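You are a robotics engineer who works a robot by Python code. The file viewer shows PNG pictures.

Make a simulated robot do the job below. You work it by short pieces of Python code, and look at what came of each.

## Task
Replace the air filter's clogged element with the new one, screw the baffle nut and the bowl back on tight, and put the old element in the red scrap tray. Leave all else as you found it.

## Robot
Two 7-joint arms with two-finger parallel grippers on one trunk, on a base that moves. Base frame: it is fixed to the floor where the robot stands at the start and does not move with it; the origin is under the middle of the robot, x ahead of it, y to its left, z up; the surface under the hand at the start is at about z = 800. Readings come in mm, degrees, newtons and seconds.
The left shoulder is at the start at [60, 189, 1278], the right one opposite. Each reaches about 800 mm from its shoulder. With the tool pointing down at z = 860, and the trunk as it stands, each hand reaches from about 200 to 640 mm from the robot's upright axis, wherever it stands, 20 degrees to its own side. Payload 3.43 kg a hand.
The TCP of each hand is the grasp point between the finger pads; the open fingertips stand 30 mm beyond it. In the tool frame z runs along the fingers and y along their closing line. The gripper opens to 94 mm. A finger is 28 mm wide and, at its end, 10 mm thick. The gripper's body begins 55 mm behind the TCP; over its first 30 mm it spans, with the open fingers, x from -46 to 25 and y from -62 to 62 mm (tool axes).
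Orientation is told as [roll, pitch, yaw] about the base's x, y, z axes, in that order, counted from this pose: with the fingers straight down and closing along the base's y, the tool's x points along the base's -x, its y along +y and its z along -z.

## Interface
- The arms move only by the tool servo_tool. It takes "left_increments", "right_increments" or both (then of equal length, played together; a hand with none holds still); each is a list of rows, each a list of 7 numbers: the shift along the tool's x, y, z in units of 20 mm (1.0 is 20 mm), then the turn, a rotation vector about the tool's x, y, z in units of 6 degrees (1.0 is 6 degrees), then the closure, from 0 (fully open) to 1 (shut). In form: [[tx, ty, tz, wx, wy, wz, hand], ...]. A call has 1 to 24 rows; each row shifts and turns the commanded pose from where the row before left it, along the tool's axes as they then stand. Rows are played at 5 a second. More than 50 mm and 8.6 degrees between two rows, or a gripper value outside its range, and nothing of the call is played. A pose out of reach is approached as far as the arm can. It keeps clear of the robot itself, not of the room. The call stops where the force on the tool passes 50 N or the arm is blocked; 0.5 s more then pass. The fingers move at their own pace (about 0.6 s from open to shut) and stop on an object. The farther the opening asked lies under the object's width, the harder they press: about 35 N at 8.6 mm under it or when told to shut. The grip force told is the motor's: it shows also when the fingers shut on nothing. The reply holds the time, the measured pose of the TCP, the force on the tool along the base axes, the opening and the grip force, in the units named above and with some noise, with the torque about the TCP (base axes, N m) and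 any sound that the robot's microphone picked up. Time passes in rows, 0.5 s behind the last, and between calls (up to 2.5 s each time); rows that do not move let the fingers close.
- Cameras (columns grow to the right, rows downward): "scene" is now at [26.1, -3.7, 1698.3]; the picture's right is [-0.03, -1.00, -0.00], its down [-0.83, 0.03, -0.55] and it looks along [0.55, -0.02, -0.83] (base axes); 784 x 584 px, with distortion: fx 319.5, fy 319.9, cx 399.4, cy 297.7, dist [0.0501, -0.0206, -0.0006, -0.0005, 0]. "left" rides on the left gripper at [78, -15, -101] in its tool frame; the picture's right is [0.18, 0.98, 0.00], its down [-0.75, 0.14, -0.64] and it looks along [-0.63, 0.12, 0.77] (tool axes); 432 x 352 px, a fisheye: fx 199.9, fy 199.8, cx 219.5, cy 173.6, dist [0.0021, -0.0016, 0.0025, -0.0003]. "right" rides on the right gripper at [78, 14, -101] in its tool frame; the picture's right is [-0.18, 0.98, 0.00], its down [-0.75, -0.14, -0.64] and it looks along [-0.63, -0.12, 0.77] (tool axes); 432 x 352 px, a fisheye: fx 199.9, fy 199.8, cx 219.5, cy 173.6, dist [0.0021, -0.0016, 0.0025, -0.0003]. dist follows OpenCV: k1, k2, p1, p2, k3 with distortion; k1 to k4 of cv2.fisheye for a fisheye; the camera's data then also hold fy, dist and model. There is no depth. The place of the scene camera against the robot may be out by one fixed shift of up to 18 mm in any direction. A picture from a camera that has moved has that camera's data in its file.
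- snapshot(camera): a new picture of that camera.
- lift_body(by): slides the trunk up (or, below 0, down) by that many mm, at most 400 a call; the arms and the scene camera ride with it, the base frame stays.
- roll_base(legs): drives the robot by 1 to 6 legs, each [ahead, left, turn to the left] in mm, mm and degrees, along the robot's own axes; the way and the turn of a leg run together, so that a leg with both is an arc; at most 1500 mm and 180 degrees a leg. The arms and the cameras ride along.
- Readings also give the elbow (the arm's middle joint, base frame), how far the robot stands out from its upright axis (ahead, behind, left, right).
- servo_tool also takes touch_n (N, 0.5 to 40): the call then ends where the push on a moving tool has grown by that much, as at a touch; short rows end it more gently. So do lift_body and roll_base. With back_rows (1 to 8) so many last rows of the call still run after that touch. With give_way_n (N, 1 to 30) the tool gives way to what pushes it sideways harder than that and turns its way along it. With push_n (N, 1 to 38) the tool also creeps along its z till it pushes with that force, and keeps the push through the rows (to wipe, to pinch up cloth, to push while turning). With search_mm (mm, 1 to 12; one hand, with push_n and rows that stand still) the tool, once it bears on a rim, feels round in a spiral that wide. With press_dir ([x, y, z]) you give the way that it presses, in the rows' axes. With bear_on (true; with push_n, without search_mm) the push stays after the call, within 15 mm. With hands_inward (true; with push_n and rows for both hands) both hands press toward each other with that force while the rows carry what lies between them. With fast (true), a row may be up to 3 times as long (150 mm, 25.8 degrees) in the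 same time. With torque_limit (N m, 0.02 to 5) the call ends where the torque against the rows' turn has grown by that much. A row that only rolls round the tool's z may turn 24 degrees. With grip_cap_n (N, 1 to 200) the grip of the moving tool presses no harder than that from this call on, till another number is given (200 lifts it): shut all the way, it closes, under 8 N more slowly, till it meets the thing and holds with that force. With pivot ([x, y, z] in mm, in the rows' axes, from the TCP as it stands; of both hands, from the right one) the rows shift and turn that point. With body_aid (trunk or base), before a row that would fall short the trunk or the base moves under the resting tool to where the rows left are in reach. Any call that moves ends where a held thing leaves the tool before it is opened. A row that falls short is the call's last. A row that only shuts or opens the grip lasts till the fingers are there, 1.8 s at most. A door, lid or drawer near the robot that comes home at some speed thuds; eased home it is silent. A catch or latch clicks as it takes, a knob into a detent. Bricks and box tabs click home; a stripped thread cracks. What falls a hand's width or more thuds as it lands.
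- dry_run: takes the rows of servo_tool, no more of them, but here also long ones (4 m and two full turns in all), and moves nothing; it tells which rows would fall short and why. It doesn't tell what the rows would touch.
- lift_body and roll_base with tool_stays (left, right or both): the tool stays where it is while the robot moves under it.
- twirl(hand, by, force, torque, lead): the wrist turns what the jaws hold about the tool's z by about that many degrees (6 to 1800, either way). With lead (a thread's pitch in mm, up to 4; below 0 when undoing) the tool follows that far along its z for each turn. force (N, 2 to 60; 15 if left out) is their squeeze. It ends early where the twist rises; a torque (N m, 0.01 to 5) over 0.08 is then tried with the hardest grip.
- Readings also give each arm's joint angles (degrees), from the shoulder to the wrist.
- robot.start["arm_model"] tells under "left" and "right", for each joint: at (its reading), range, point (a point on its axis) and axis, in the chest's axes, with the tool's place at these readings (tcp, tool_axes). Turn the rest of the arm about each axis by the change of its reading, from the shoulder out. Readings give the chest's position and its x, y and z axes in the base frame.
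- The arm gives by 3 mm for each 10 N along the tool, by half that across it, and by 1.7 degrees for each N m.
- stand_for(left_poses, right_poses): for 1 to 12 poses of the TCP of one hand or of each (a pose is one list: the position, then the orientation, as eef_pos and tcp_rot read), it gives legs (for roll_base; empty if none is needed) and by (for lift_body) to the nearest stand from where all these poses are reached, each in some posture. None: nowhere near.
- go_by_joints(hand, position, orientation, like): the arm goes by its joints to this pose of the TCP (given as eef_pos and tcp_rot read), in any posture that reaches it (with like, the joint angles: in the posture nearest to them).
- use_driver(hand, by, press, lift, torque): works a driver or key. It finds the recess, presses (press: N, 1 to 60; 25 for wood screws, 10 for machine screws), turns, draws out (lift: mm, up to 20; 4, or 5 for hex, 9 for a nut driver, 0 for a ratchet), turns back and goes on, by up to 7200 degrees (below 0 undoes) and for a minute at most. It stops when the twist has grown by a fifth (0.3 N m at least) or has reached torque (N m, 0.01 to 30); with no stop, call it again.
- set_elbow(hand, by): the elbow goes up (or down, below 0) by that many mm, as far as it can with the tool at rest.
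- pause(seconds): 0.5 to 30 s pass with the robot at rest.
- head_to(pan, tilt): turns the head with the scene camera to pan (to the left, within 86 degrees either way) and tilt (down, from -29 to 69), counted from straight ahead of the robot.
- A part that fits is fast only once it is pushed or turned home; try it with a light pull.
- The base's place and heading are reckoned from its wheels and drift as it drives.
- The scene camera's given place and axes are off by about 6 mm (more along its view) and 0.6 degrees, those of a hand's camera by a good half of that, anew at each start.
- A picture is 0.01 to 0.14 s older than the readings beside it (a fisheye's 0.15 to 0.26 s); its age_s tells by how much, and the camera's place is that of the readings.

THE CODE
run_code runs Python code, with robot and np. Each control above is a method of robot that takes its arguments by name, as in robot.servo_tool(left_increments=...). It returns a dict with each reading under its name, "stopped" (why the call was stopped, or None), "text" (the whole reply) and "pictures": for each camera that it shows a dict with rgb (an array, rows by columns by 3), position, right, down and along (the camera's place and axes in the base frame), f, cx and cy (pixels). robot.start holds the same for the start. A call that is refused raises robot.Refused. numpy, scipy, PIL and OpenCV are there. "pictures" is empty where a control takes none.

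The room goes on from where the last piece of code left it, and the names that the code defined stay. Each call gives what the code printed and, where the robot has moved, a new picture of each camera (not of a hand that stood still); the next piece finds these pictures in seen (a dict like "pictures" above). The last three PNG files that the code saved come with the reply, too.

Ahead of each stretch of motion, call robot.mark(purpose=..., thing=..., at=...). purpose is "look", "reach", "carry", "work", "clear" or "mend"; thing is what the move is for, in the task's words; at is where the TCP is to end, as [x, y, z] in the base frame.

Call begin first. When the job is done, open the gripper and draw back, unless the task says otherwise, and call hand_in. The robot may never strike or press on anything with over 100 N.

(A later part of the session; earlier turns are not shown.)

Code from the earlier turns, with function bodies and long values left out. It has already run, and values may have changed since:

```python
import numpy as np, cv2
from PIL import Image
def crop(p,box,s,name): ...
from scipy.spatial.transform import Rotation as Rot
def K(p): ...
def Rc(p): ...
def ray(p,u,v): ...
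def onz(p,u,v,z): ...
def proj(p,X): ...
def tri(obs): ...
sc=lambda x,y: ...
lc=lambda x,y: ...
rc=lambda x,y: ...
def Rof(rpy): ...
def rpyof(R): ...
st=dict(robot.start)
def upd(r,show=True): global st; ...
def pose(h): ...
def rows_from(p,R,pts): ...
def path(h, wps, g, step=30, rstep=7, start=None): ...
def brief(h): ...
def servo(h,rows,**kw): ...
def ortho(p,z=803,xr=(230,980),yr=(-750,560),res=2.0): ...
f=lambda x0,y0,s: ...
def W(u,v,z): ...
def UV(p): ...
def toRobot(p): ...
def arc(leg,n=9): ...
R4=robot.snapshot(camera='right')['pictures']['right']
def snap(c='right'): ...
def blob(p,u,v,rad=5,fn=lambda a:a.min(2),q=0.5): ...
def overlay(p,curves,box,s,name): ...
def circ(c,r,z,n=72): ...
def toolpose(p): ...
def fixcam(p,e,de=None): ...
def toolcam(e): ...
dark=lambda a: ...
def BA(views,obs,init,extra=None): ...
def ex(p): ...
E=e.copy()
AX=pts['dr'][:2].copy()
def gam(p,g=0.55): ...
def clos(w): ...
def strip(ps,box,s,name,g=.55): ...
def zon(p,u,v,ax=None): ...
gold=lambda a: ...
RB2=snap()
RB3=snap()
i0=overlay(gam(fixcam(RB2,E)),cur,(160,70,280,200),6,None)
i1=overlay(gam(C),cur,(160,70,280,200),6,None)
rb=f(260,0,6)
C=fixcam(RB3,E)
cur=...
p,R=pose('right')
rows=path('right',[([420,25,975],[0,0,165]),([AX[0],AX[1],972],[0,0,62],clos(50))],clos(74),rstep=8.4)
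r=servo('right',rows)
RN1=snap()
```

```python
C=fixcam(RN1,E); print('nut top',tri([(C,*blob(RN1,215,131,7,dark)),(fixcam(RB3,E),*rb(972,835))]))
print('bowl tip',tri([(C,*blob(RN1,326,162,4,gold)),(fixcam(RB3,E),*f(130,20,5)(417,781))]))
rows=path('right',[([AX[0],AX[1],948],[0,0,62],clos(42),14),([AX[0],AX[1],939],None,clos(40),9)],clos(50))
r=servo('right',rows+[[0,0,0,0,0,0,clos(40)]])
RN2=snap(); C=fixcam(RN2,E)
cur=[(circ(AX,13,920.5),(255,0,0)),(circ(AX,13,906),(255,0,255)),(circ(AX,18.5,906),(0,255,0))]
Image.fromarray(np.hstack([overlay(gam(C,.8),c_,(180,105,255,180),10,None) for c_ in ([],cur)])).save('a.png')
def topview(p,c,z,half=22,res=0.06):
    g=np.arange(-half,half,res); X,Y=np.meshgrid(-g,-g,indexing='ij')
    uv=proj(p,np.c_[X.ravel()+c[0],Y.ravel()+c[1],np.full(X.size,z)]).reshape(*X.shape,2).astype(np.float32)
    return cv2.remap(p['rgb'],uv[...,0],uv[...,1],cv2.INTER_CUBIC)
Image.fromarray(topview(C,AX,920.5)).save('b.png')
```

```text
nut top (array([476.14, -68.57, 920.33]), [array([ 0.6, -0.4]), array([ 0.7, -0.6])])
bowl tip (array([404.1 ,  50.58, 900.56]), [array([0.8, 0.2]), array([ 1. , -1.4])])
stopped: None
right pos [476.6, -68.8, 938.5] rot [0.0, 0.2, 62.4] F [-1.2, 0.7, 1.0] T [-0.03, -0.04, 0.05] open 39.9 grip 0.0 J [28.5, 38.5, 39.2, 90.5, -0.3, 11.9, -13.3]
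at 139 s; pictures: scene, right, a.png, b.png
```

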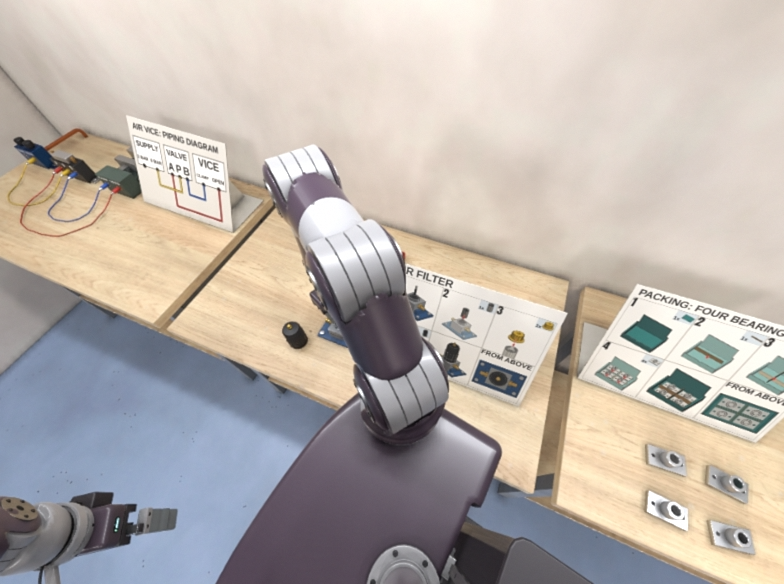

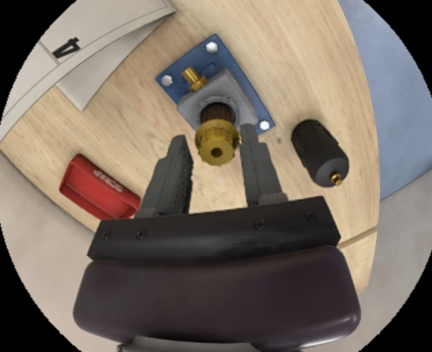

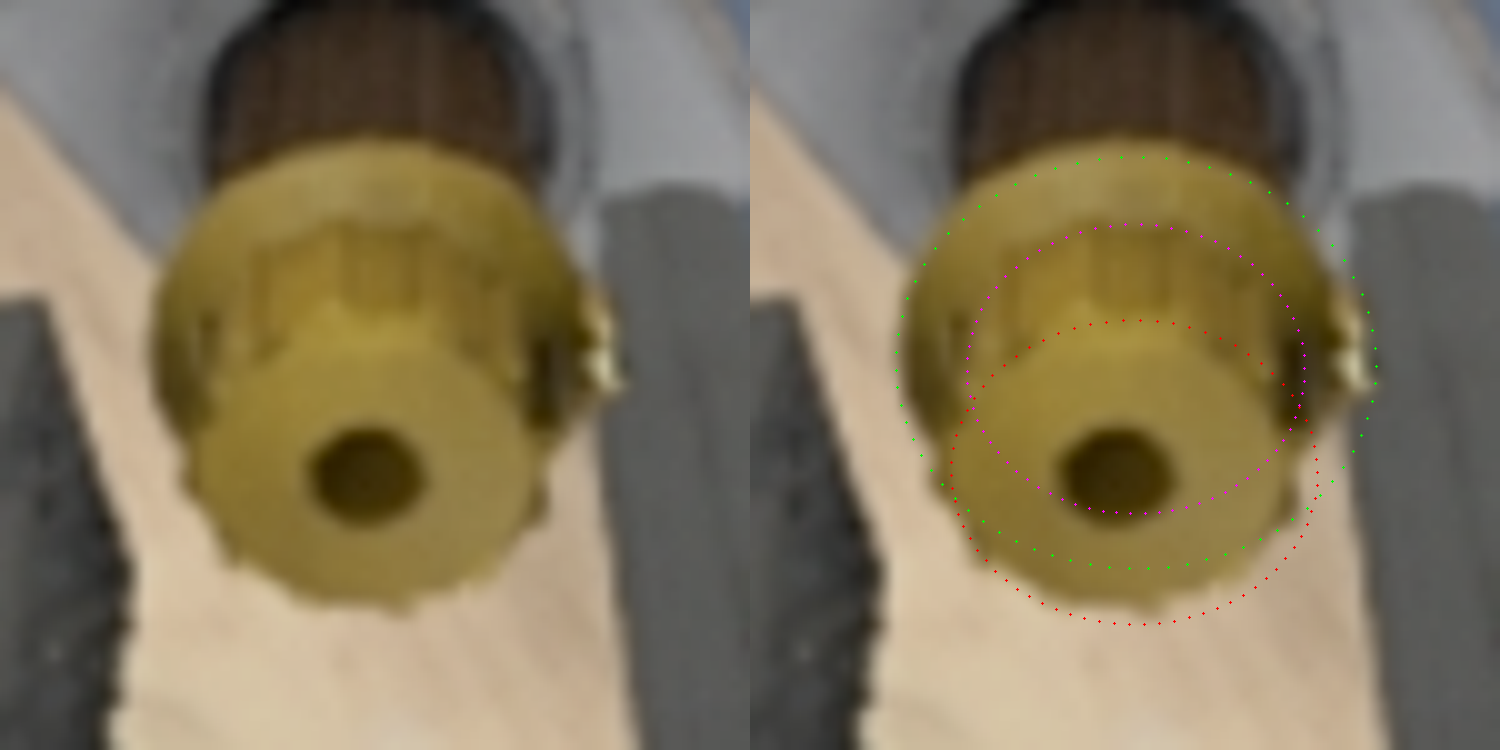

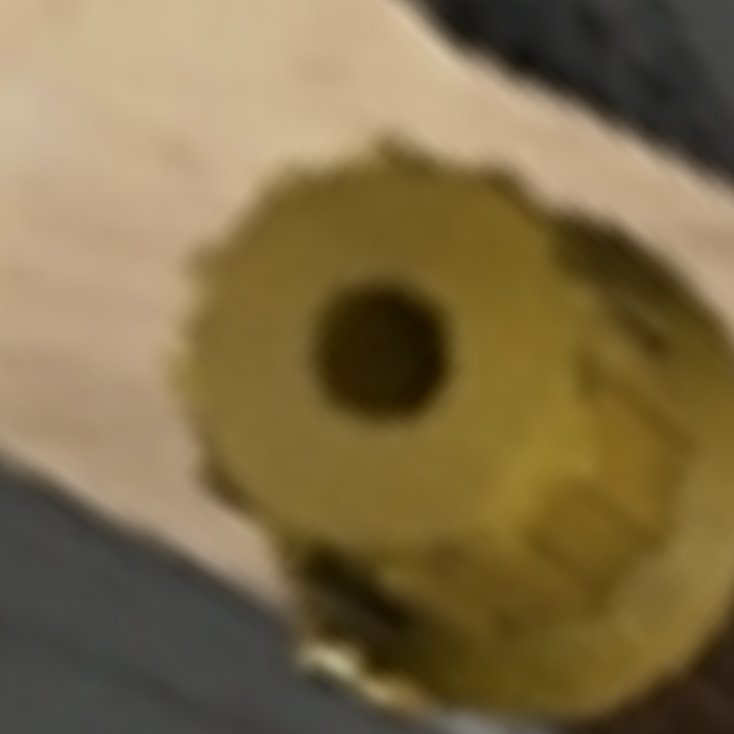

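```python
robot.mark(purpose='work',thing='baffle nut',at=[AX[0],AX[1],938.5])
r=servo('right',[[0,0,0,0,0,7.6/6,clos(36)],[0,0,0,0,0,7.6/6,clos(32)],[0,0,0,0,0,0,clos(32)]]+[[0,0,0,0,0,0,1]]*2)
RN3=snap()
for i in range(3): r=servo('right',[[0,0,0,0,0,-2/6,1]])
r=servo('right',[[0,0,0,0,0,-10/6,1]]*4)
RN4=snap(); strip([RN3,RN4],(180,105,255,180),10,'a.png',.8)
```

```text
stopped: None
right pos [476.1, -67.8, 938.6] rot [-0.3, 0.0, 47.3] F [-1.6, 3.1, 0.8] T [0.06, 0.04, -0.04] open 26.0 grip 35.1 J [28.3, 38.3, 39.5, 90.4, -1.2, 11.9, 2.9]
stopped: None
right pos [476.1, -67.8, 938.6] rot [-0.4, 0.1, 48.3] F [0.0, 1.4, 0.4] T [-0.03, 0.0, -0.12] open 26.0 grip 35.6 J [28.3, 38.3, 39.5, 90.4, -1.2, 11.9, 2.0]
stopped: None
right pos [476.1, -67.8, 938.6] rot [-0.3, 0.1, 50.7] F [-3.3, 3.3, -0.1] T [0.02, -0.02, -0.11] open 26.0 grip 35.2 J [28.4, 38.4, 39.4, 90.4, -1.0, 11.9, -0.7]
stopped: None
right pos [476.1, -67.8, 938.6] rot [-0.2, 0.0, 52.4] F [-4.5, 3.7, 0.4] T [0.05, 0.01, -0.13] open 26.0 grip 34.7 J [28.4, 38.4, 39.4, 90.4, -1.0, 11.9, -2.5]
stopped: None
right pos [476.8, -66.9, 938.7] rot [-0.4, 0.1, 92.8] F [-4.3, 5.2, -0.6] T [0.09, -0.02, -0.05] open 26.0 grip 34.7 J [28.3, 38.5, 39.0, 91.0, -1.1, 11.3, -42.8]
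at 144 s; pictures: scene, right, a.png
```

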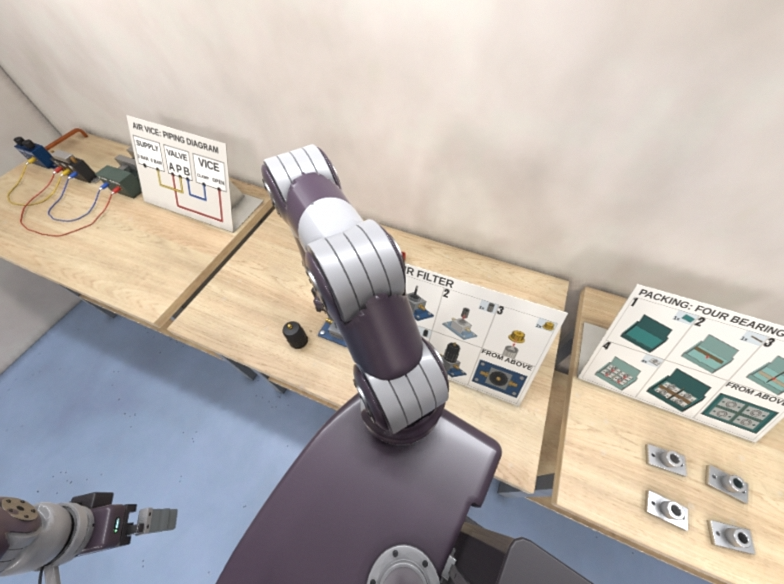

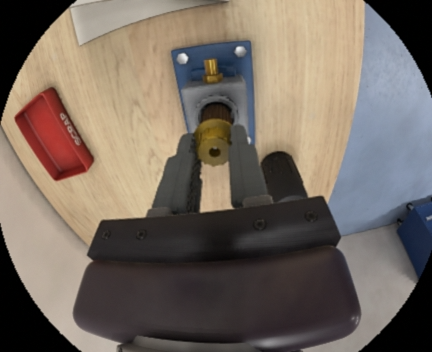

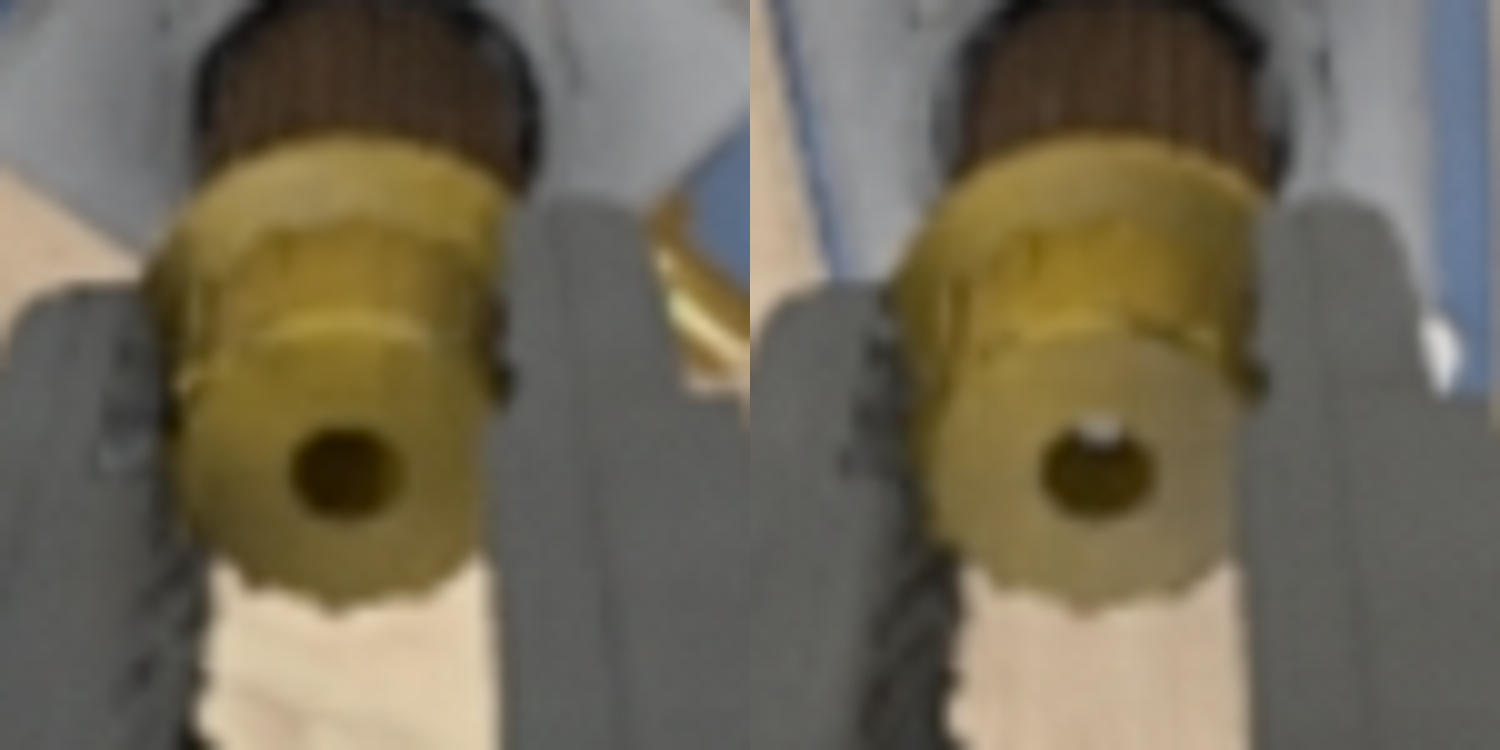

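```python
turnN=46
p,R=pose('right'); d=R.T@np.array([-0.5,0.6,0.2])/20
r=servo('right',[[*d,0,0,-10/6,1]]); turnN+=10
r=upd(robot.twirl(hand='right',by=-900,force=15,lead=-1.25),False)
print(r['stopped']); brief('right'); print(r['text'].split('head pan')[1])
RN5=snap(); strip([RN3,RN5],(180,105,255,180),10,'a.png',.8)
```

```text
stopped: None
right pos [476.7, -66.9, 938.8] rot [-0.4, 0.1, 102.8] F [-3.0, 3.0, 0.0] T [0.07, -0.06, -0.05] open 26.0 grip 35.2 J [28.2, 38.6, 38.9, 91.1, -1.1, 11.2, -52.7]
None
right pos [476.2, -67.0, 941.2] rot [-0.7, 0.2, 102.6] F [0.0, -0.8, 0.2] T [0.01, 0.01, 0.02] open 41.6 grip 0.1 J [28.1, 35.9, 42.5, 89.1, -2.2, 11.9, -51.2]
, tilt: [-58.1, 58.0]
fingers rolled: -900.0
strokes: 7
at 210 s; pictures: scene, right, a.png
```

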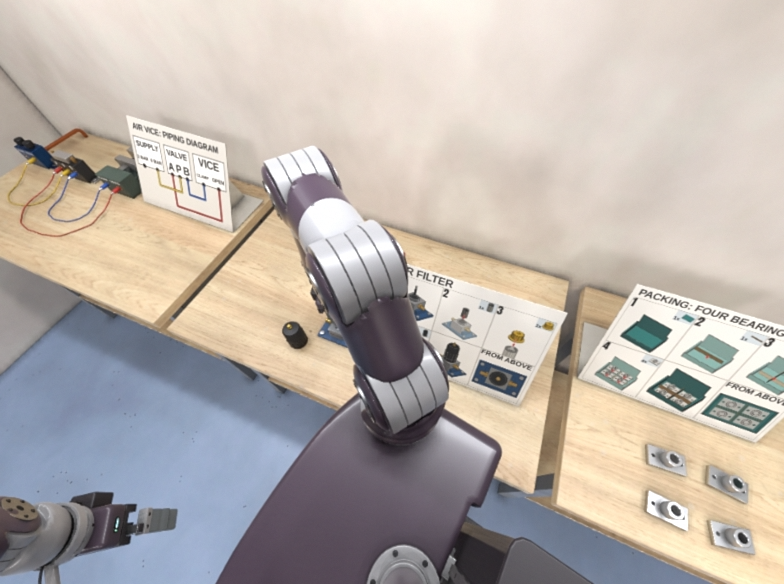

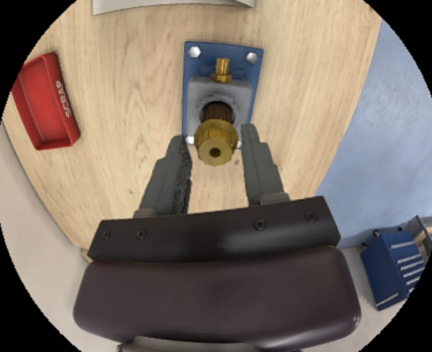

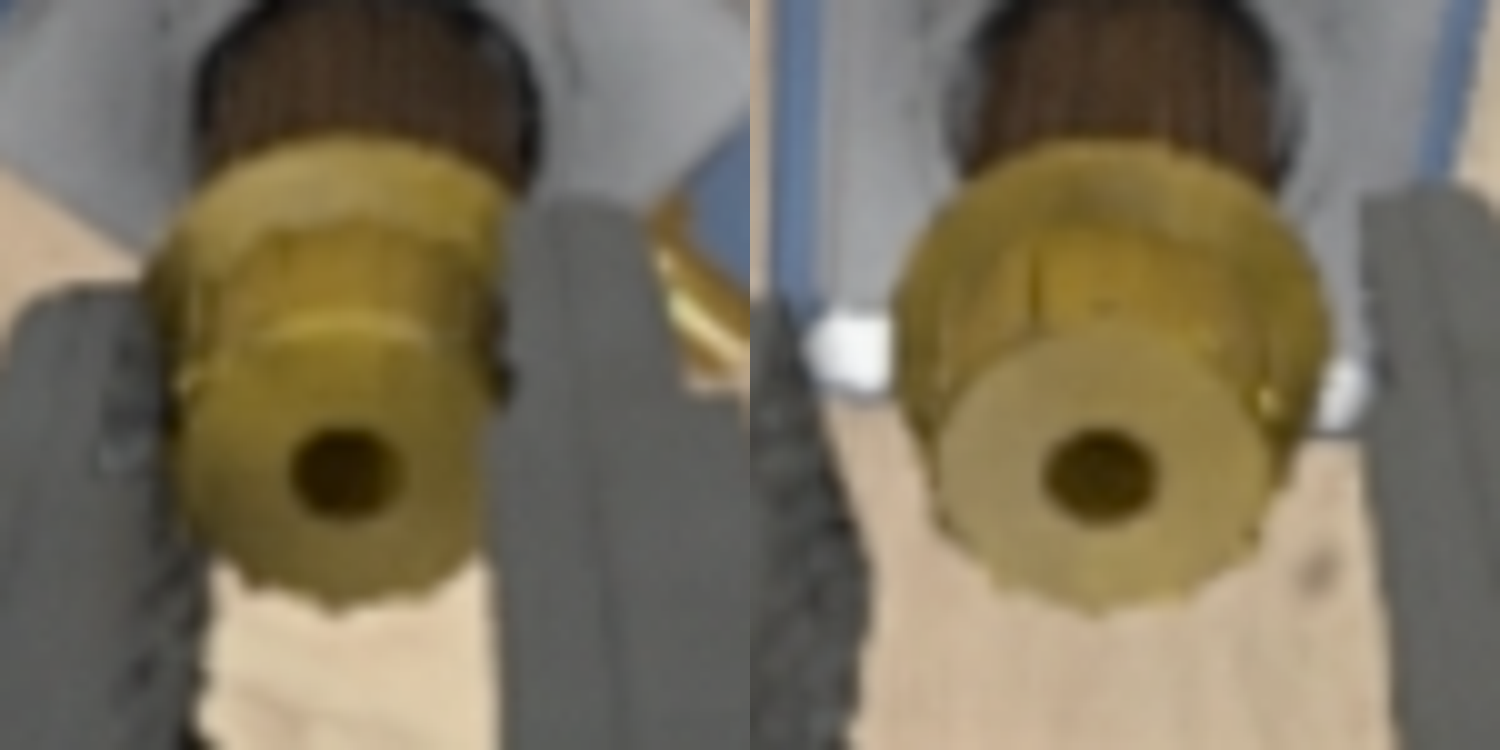

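```python
turnN+=900
r=upd(robot.twirl(hand='right',by=-1080,force=15,lead=-1.25),False)
print(r['stopped']); brief('right'); print(r['text'].split('head pan')[1])
RN6=snap(); strip([RN3,RN6],(180,105,255,180),10,'a.png',.8)
```

```text
it has come off its thread and is still held
right pos [474.8, -67.2, 946.6] rot [-0.1, 0.6, -157.2] F [-1.0, 0.3, -0.3] T [-0.03, 0.0, -0.03] open 26.9 grip 13.1 J [28.2, 37.2, 38.2, 92.8, -1.3, 11.2, -152.4]
, tilt: [-58.1, 58.0]
fingers rolled: -280.0
strokes: 3
stopped: it has come off its thread and is still held
at 228 s; pictures: scene, right, a.png
```

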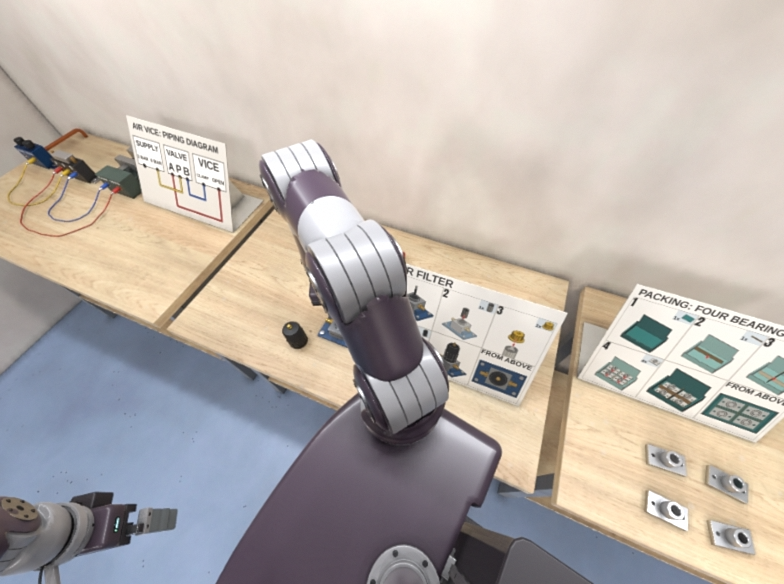

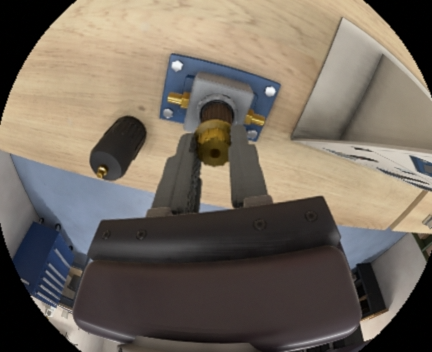

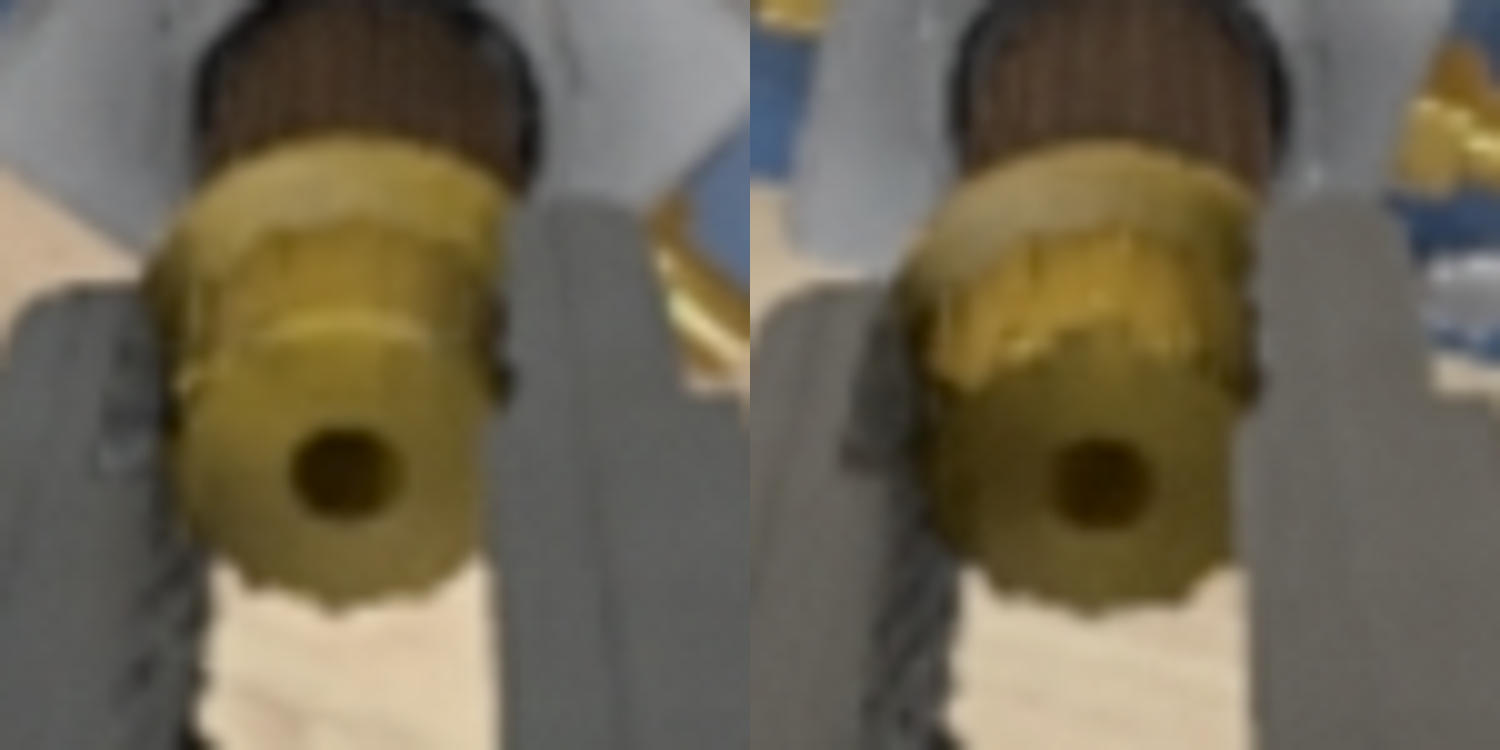

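```python
turnN+=280
NUT=W(350,-45,0)
robot.mark(purpose='carry',thing='baffle nut',at=[NUT[0],NUT[1],835])
p,R=pose('right')
rows=rows_from(p,R,[(p+[0,0,dz],R,1) for dz in (5,14,26)])
rows+=path('right',[([440,-69,980],[0,0,175]),([375,-70,950],[0,0,125]),([NUT[0],NUT[1],900],[0,0,108]),([NUT[0],NUT[1],852],None,1,24)],1,rstep=8.4,start=(p+[0,0,26],R))
print(len(rows)); r=servo('right',rows,grip_cap_n=20)
RN7=snap(); strip([RN6,RN7],(180,105,255,180),10,'a.png',.8)
```

```text
18
stopped: None
right pos [347.9, -70.4, 854.8] rot [0.0, 0.0, 108.1] F [-0.4, -1.4, -0.6] T [0.0, -0.02, -0.04] open 26.5 grip 20.6 J [8.6, 49.9, 46.0, 90.5, -0.9, -6.4, -38.5]
at 233 s; pictures: scene, right, a.png
```

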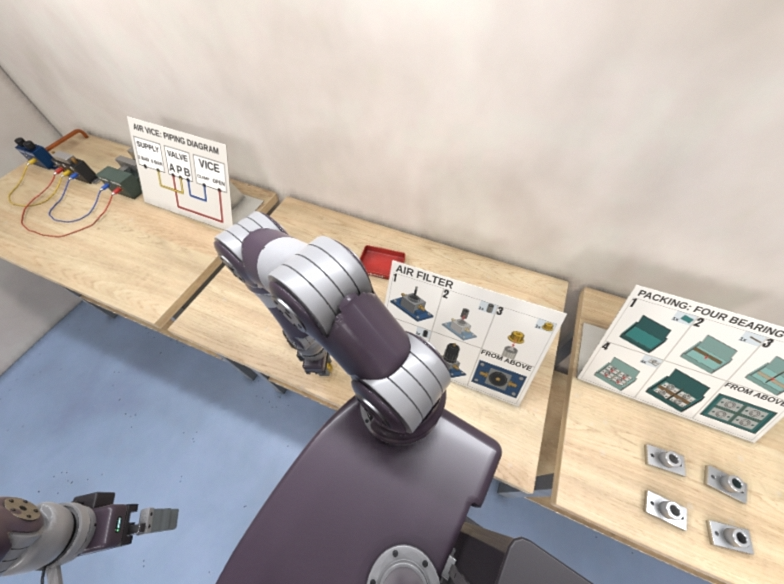

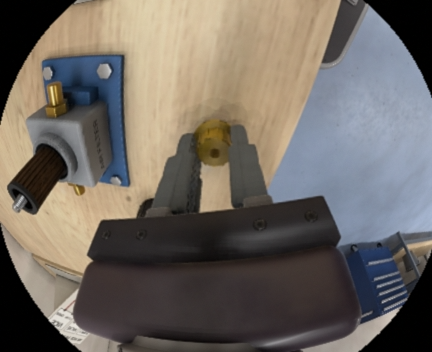

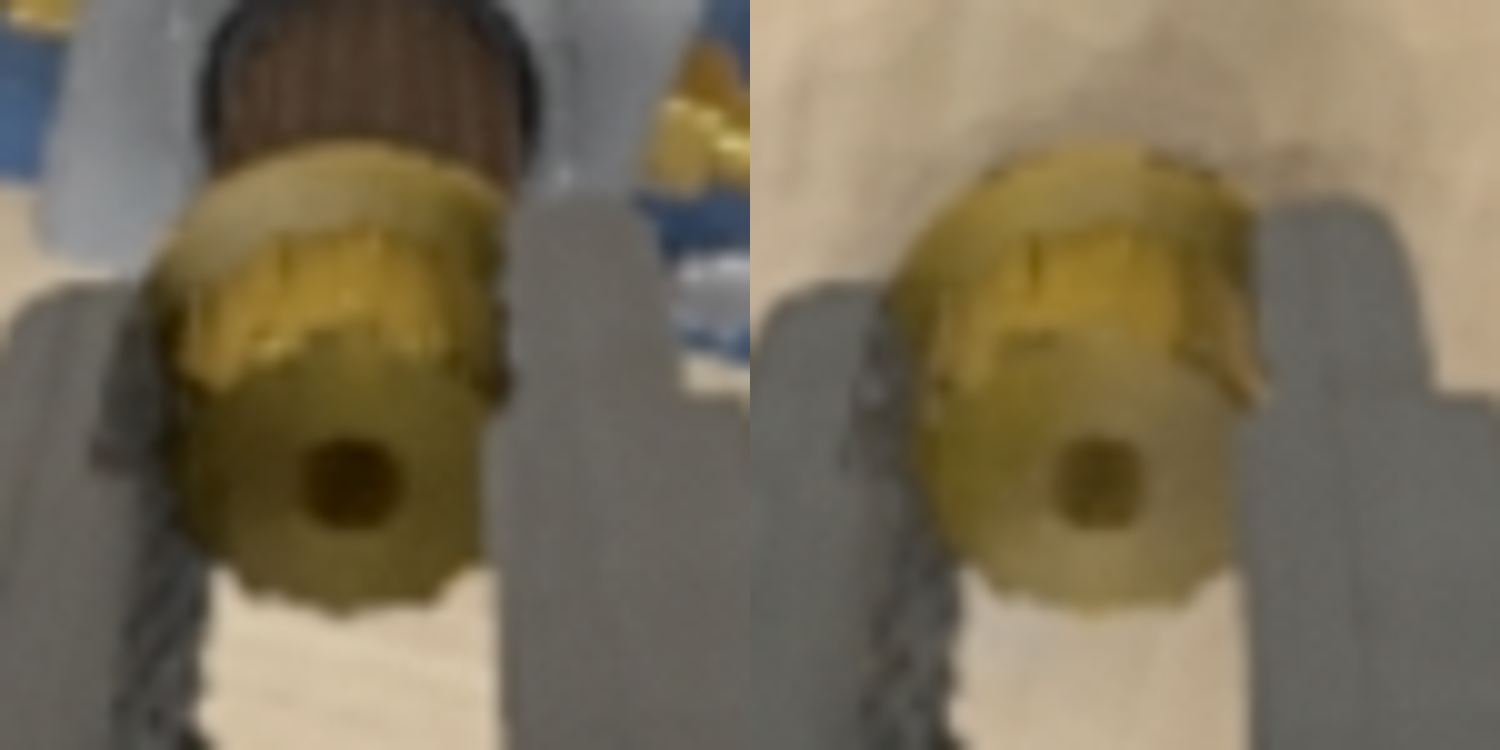

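```python
r=servo('right',[[0,0,4/20,0,0,0,1]]*3+[[0,0,1.5/20,0,0,0,1]]*9,touch_n=3)
poseNut=pose('right'); RN8=snap()
C=fixcam(RN7,E)
cur=[(circ(AX,4,912,16),(255,0,0)),(circ(AX,14,903),(0,255,0)),(circ(AX,14,857),(0,255,255)),(circ(AX,21,849),(0,0,255))]
Image.fromarray(np.hstack([overlay(gam(C,.7),c_,(0,125,85,225),9,None) for c_ in ([],cur)])).save('a.png')
```

```text
stopped: stopped in row 7 (right hand): the force on the tool changed by as much as was asked; the commanded pose now lies on the row's line, as far along as the tool got
right pos [346.1, -72.0, 836.3] rot [0.0, 0.0, 108.1] F [-0.8, 0.8, -0.7] T [0.01, -0.03, -0.01] open 26.5 grip 20.7 J [8.6, 53.4, 46.1, 87.7, -0.9, -7.2, -38.5]
at 235 s; pictures: scene, right, a.png
```

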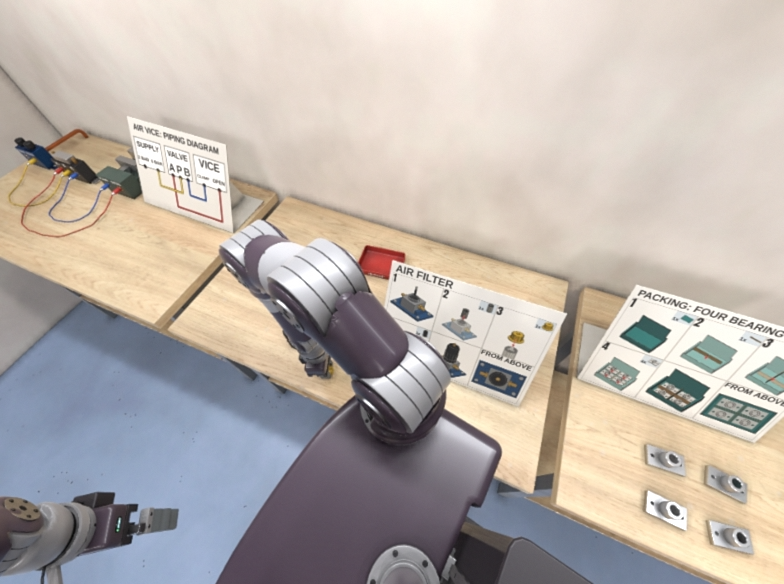

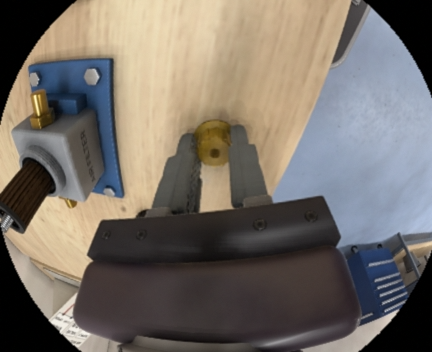

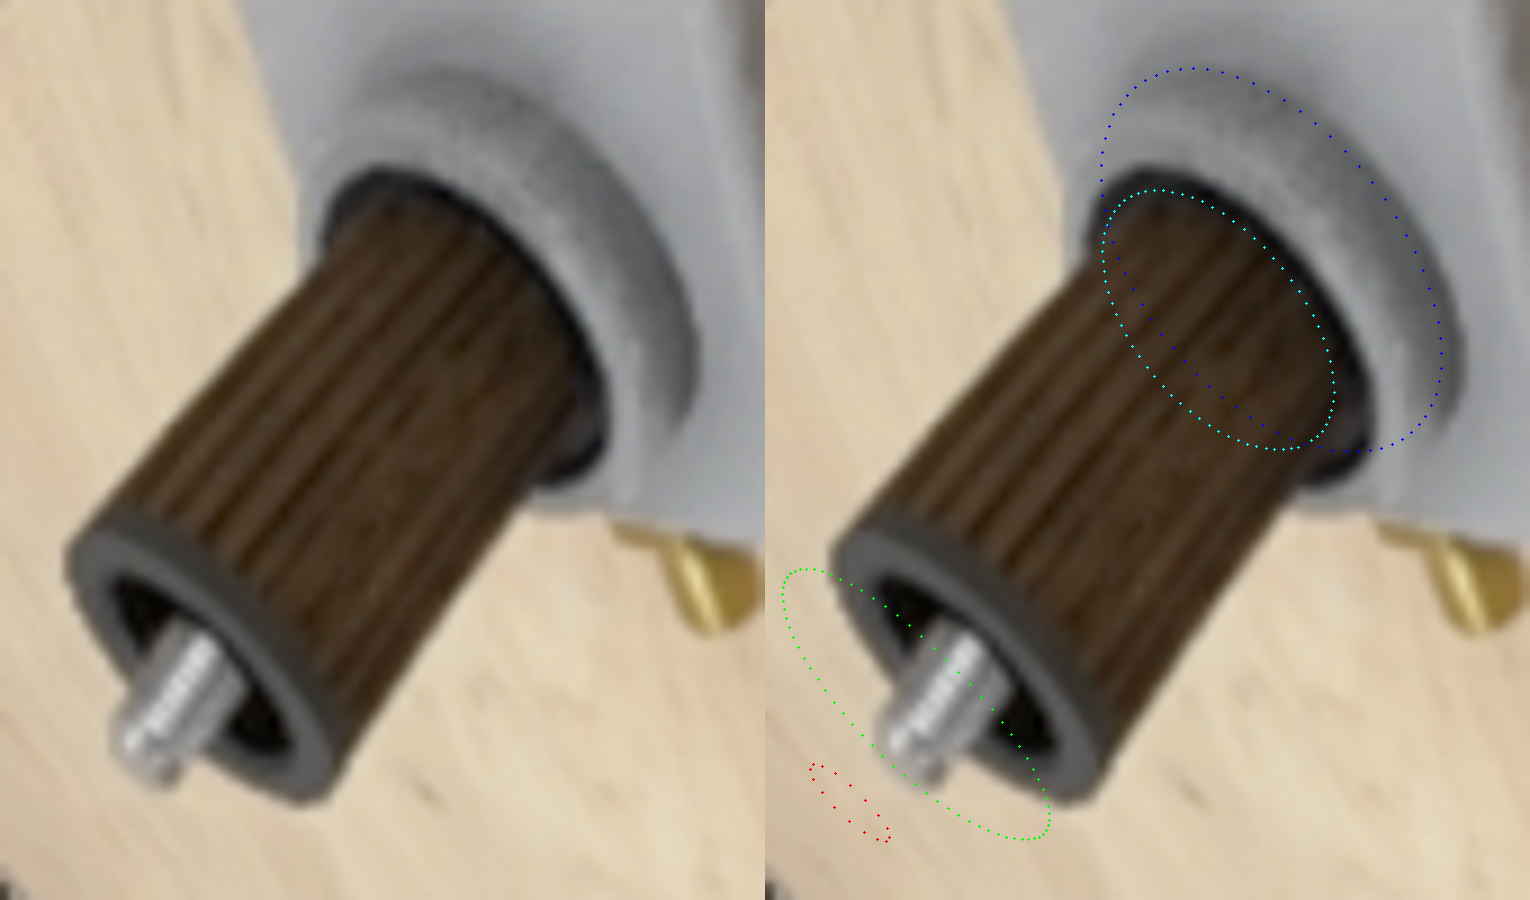

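```python
Image.fromarray(np.hstack([np.array(Image.fromarray(q['rgb']).crop(b).resize((720,960),Image.BICUBIC)) for q,b in ((RN5,(0,40,90,160)),(R4,(35,95,125,215)))])).save('a.png')
C=fixcam(RN5,E)
ims=[ortho(fixcam(q,E),z=824,xr=(650,850),yr=(-200,20),res=.4) for q in (RN5,RN4,R4)]
Image.fromarray(np.hstack(ims)).save('b.png')
```

```text
at 235 s; pictures: a.png, b.png
```

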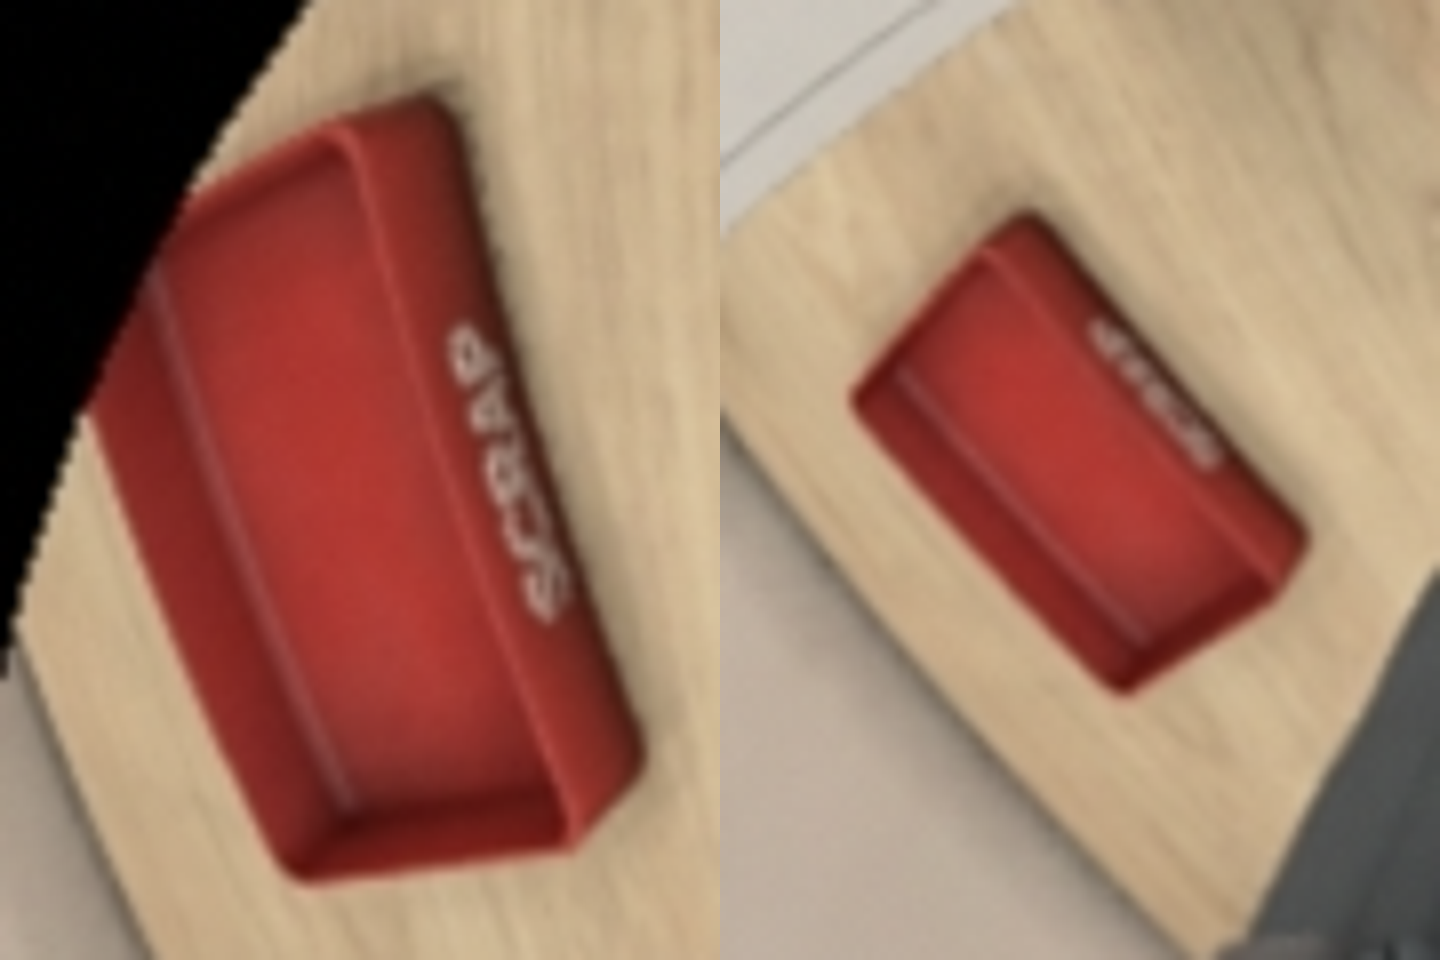

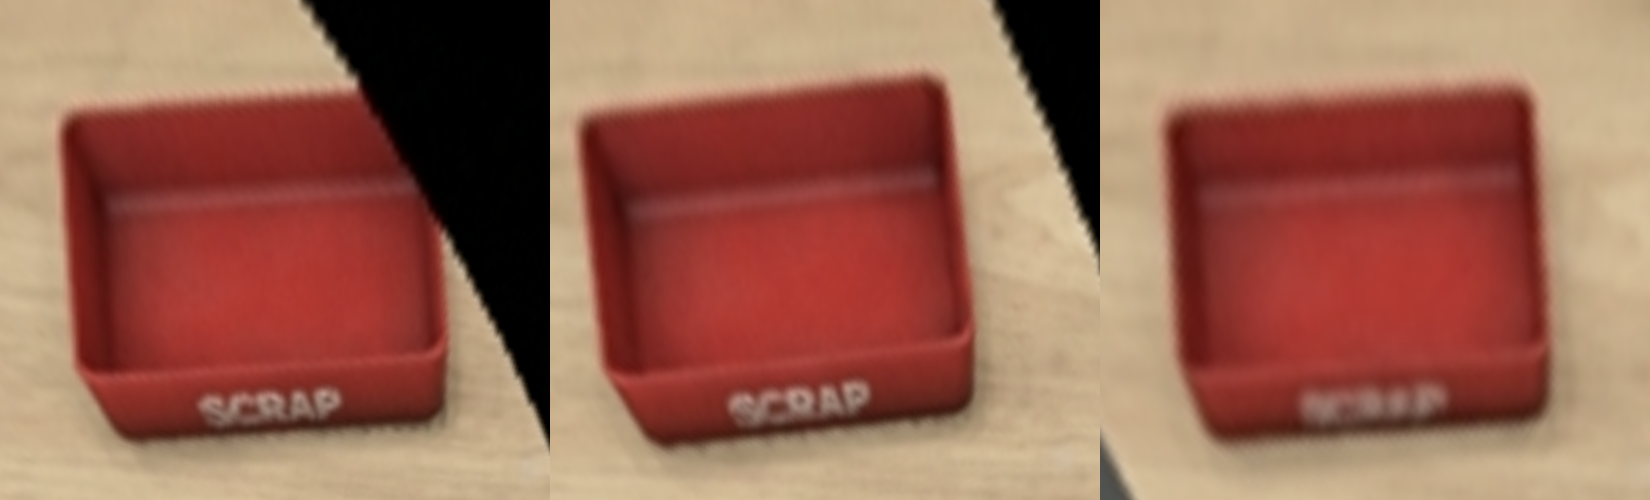

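```python
AM=robot.start['arm_model']['right']
def fk(J,chest=None):
    cp=np.array(st['chest position'] if chest is None else chest,float); Rch=np.array(st['chest axes']).T
    P_=[np.array(p,float) for p in AM['point']]+[np.array(AM['tcp'],float)]; A=[np.array(a,float) for a in AM['axis']]; T=np.array(AM['tool_axes']).T
    for i in range(7):
        Q=Rot.from_rotvec(A[i]/np.linalg.norm(A[i])*np.radians(J[i]-AM['at'][i])).as_matrix(); o=P_[i].copy()
        for k in range(i+1,8): P_[k]=o+Q@(P_[k]-o)
        for k in range(i+1,7): A[k]=Q@A[k]
        T=Q@T
    return np.array([cp+Rch@p for p in P_]),Rch@T
Pj,T=fk(st['right_joint angles']); print(Pj,st['right_eef_pos'],st['right_elbow'])
def grasp_pose(c,rpy,d=18): return np.array(c,float)-Rof(rpy)[:,2]*d
ROLD=[0,-15,40]
gp=grasp_pose([AX[0],AX[1],889],ROLD); print(gp)
tp=grasp_pose([748,-56,835],[0,-15,29]); print(tp)
rows=path('right',[(gp+[0,0,60],ROLD),(tp+[0,0,110],[0,-15,29]),(tp,None)],0,step=200,rstep=60)
print(robot.dry_run(right_increments=rows)['text'])
```

```text
[[ 244.74 -332.04 1180.95]
 [ 244.68 -331.97 1280.95]
 [ 290.94 -213.24 1375.55]
 [ 345.76  -72.64 1315.14]
 [ 354.33  -50.71 1224.87]
 [ 346.08  -72.29 1042.49]
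 [ 345.94  -72.18  972.49]
 [ 345.77  -72.15  837.49]] [346.1, -72.0, 836.3] [344.6, -73.7, 1314.6]
[472.07 -70.77 906.39]
[743.93 -58.26 852.39]
right hand would fall short: row 4, 5 (row 4: joint 5 at its end (1 is at the shoulder); short by 120.0 mm and 5.0 degrees; another posture of the arm reaches the last pose; with body_aid the robot looks for a place from which the rows are in reach)
at 235 s; pictures: scene
```

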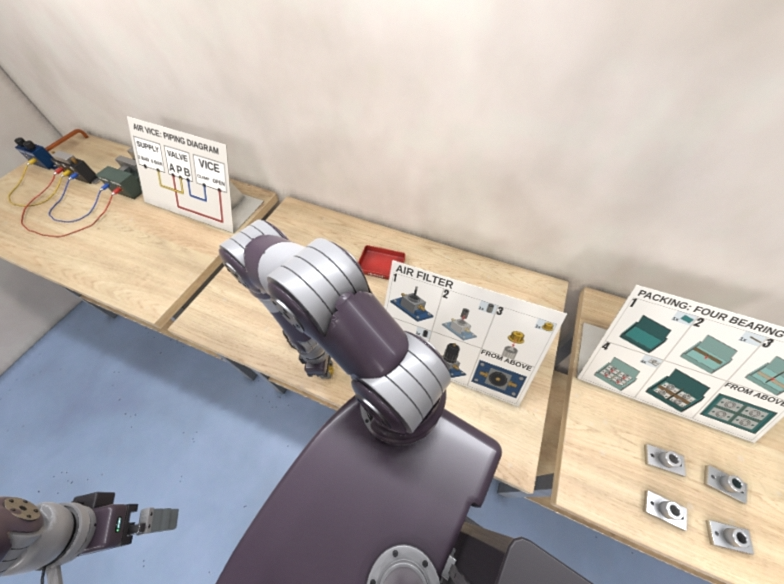

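```python
gp=np.array([AX[0],AX[1],906.])
tp=grasp_pose([742,-58,835],[0,-12,29]); print(tp)
wp_tray=[(gp+[0,0,66],[0,0,42]),([560,-55,975],[0,0,38]),([660,-52,955],[0,-8,33]),(tp+[-8,0,60],[0,-12,29]),(tp,None)]
rows=path('right',[(np.array([346,-72,960.]),[0,0,70]),(gp+[0,0,66],[0,0,42]),(gp,None)]+wp_tray,0,step=200,rstep=60)
print(robot.dry_run(right_increments=rows)['text'])
```

```text
[738.73 -59.81 852.61]
every row is in reach
at 235 s; pictures: scene
```

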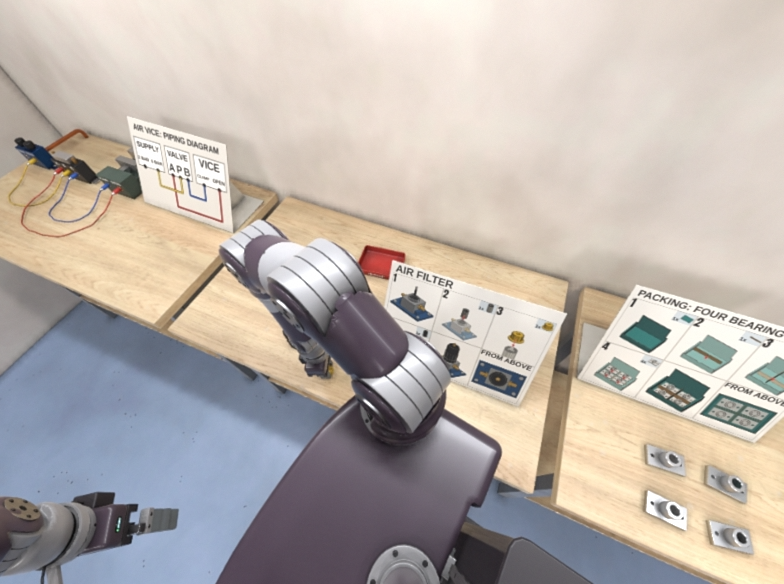

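```python
robot.mark(purpose='clear',thing='baffle nut',at=[346,-72,880])
p,R=pose('right')
rows=[[0,0,0,0,0,0,clos(44)]]*2+rows_from(p,R,[(p+[0,0,dz],R,clos(46)) for dz in (12,35)])
r=servo('right',rows); RN9=snap()
robot.mark(purpose='reach',thing='old element',at=list(gp))
rows=path('right',[([365,-71,935],[0,0,92]),([420,-69,965],[0,0,68]),([AX[0],AX[1],958],[0,0,42],clos(48))],clos(46),rstep=8.4)
r=servo('right',rows)
RE1=snap(); C=fixcam(RE1,E)
cur=[(circ(AX,4,907,16),(255,0,0)),(circ(AX,14,900),(0,255,0)),(circ(AX,14,857),(0,255,255))]
Image.fromarray(np.hstack([overlay(gam(C,.7),c_,(180,80,255,160),10,None) for c_ in ([],cur)])).save('a.png')
crop(RN9,(170,80,270,180),7,'b.png')
```

```text
stopped: None
right pos [346.7, -71.4, 870.7] rot [0.1, 0.0, 108.1] F [0.4, -0.2, 1.0] T [-0.02, 0.01, -0.01] open 46.3 grip 0.1 J [8.5, 46.2, 46.4, 93.2, -1.3, -5.7, -38.1]
stopped: None
right pos [475.7, -69.4, 958.8] rot [0.0, 0.1, 42.0] F [0.0, -0.6, -0.4] T [0.0, -0.03, 0.02] open 47.8 grip 0.0 J [28.5, 32.8, 42.5, 90.6, -0.1, 14.1, 7.0]
at 240 s; pictures: scene, right, a.png, b.png
```

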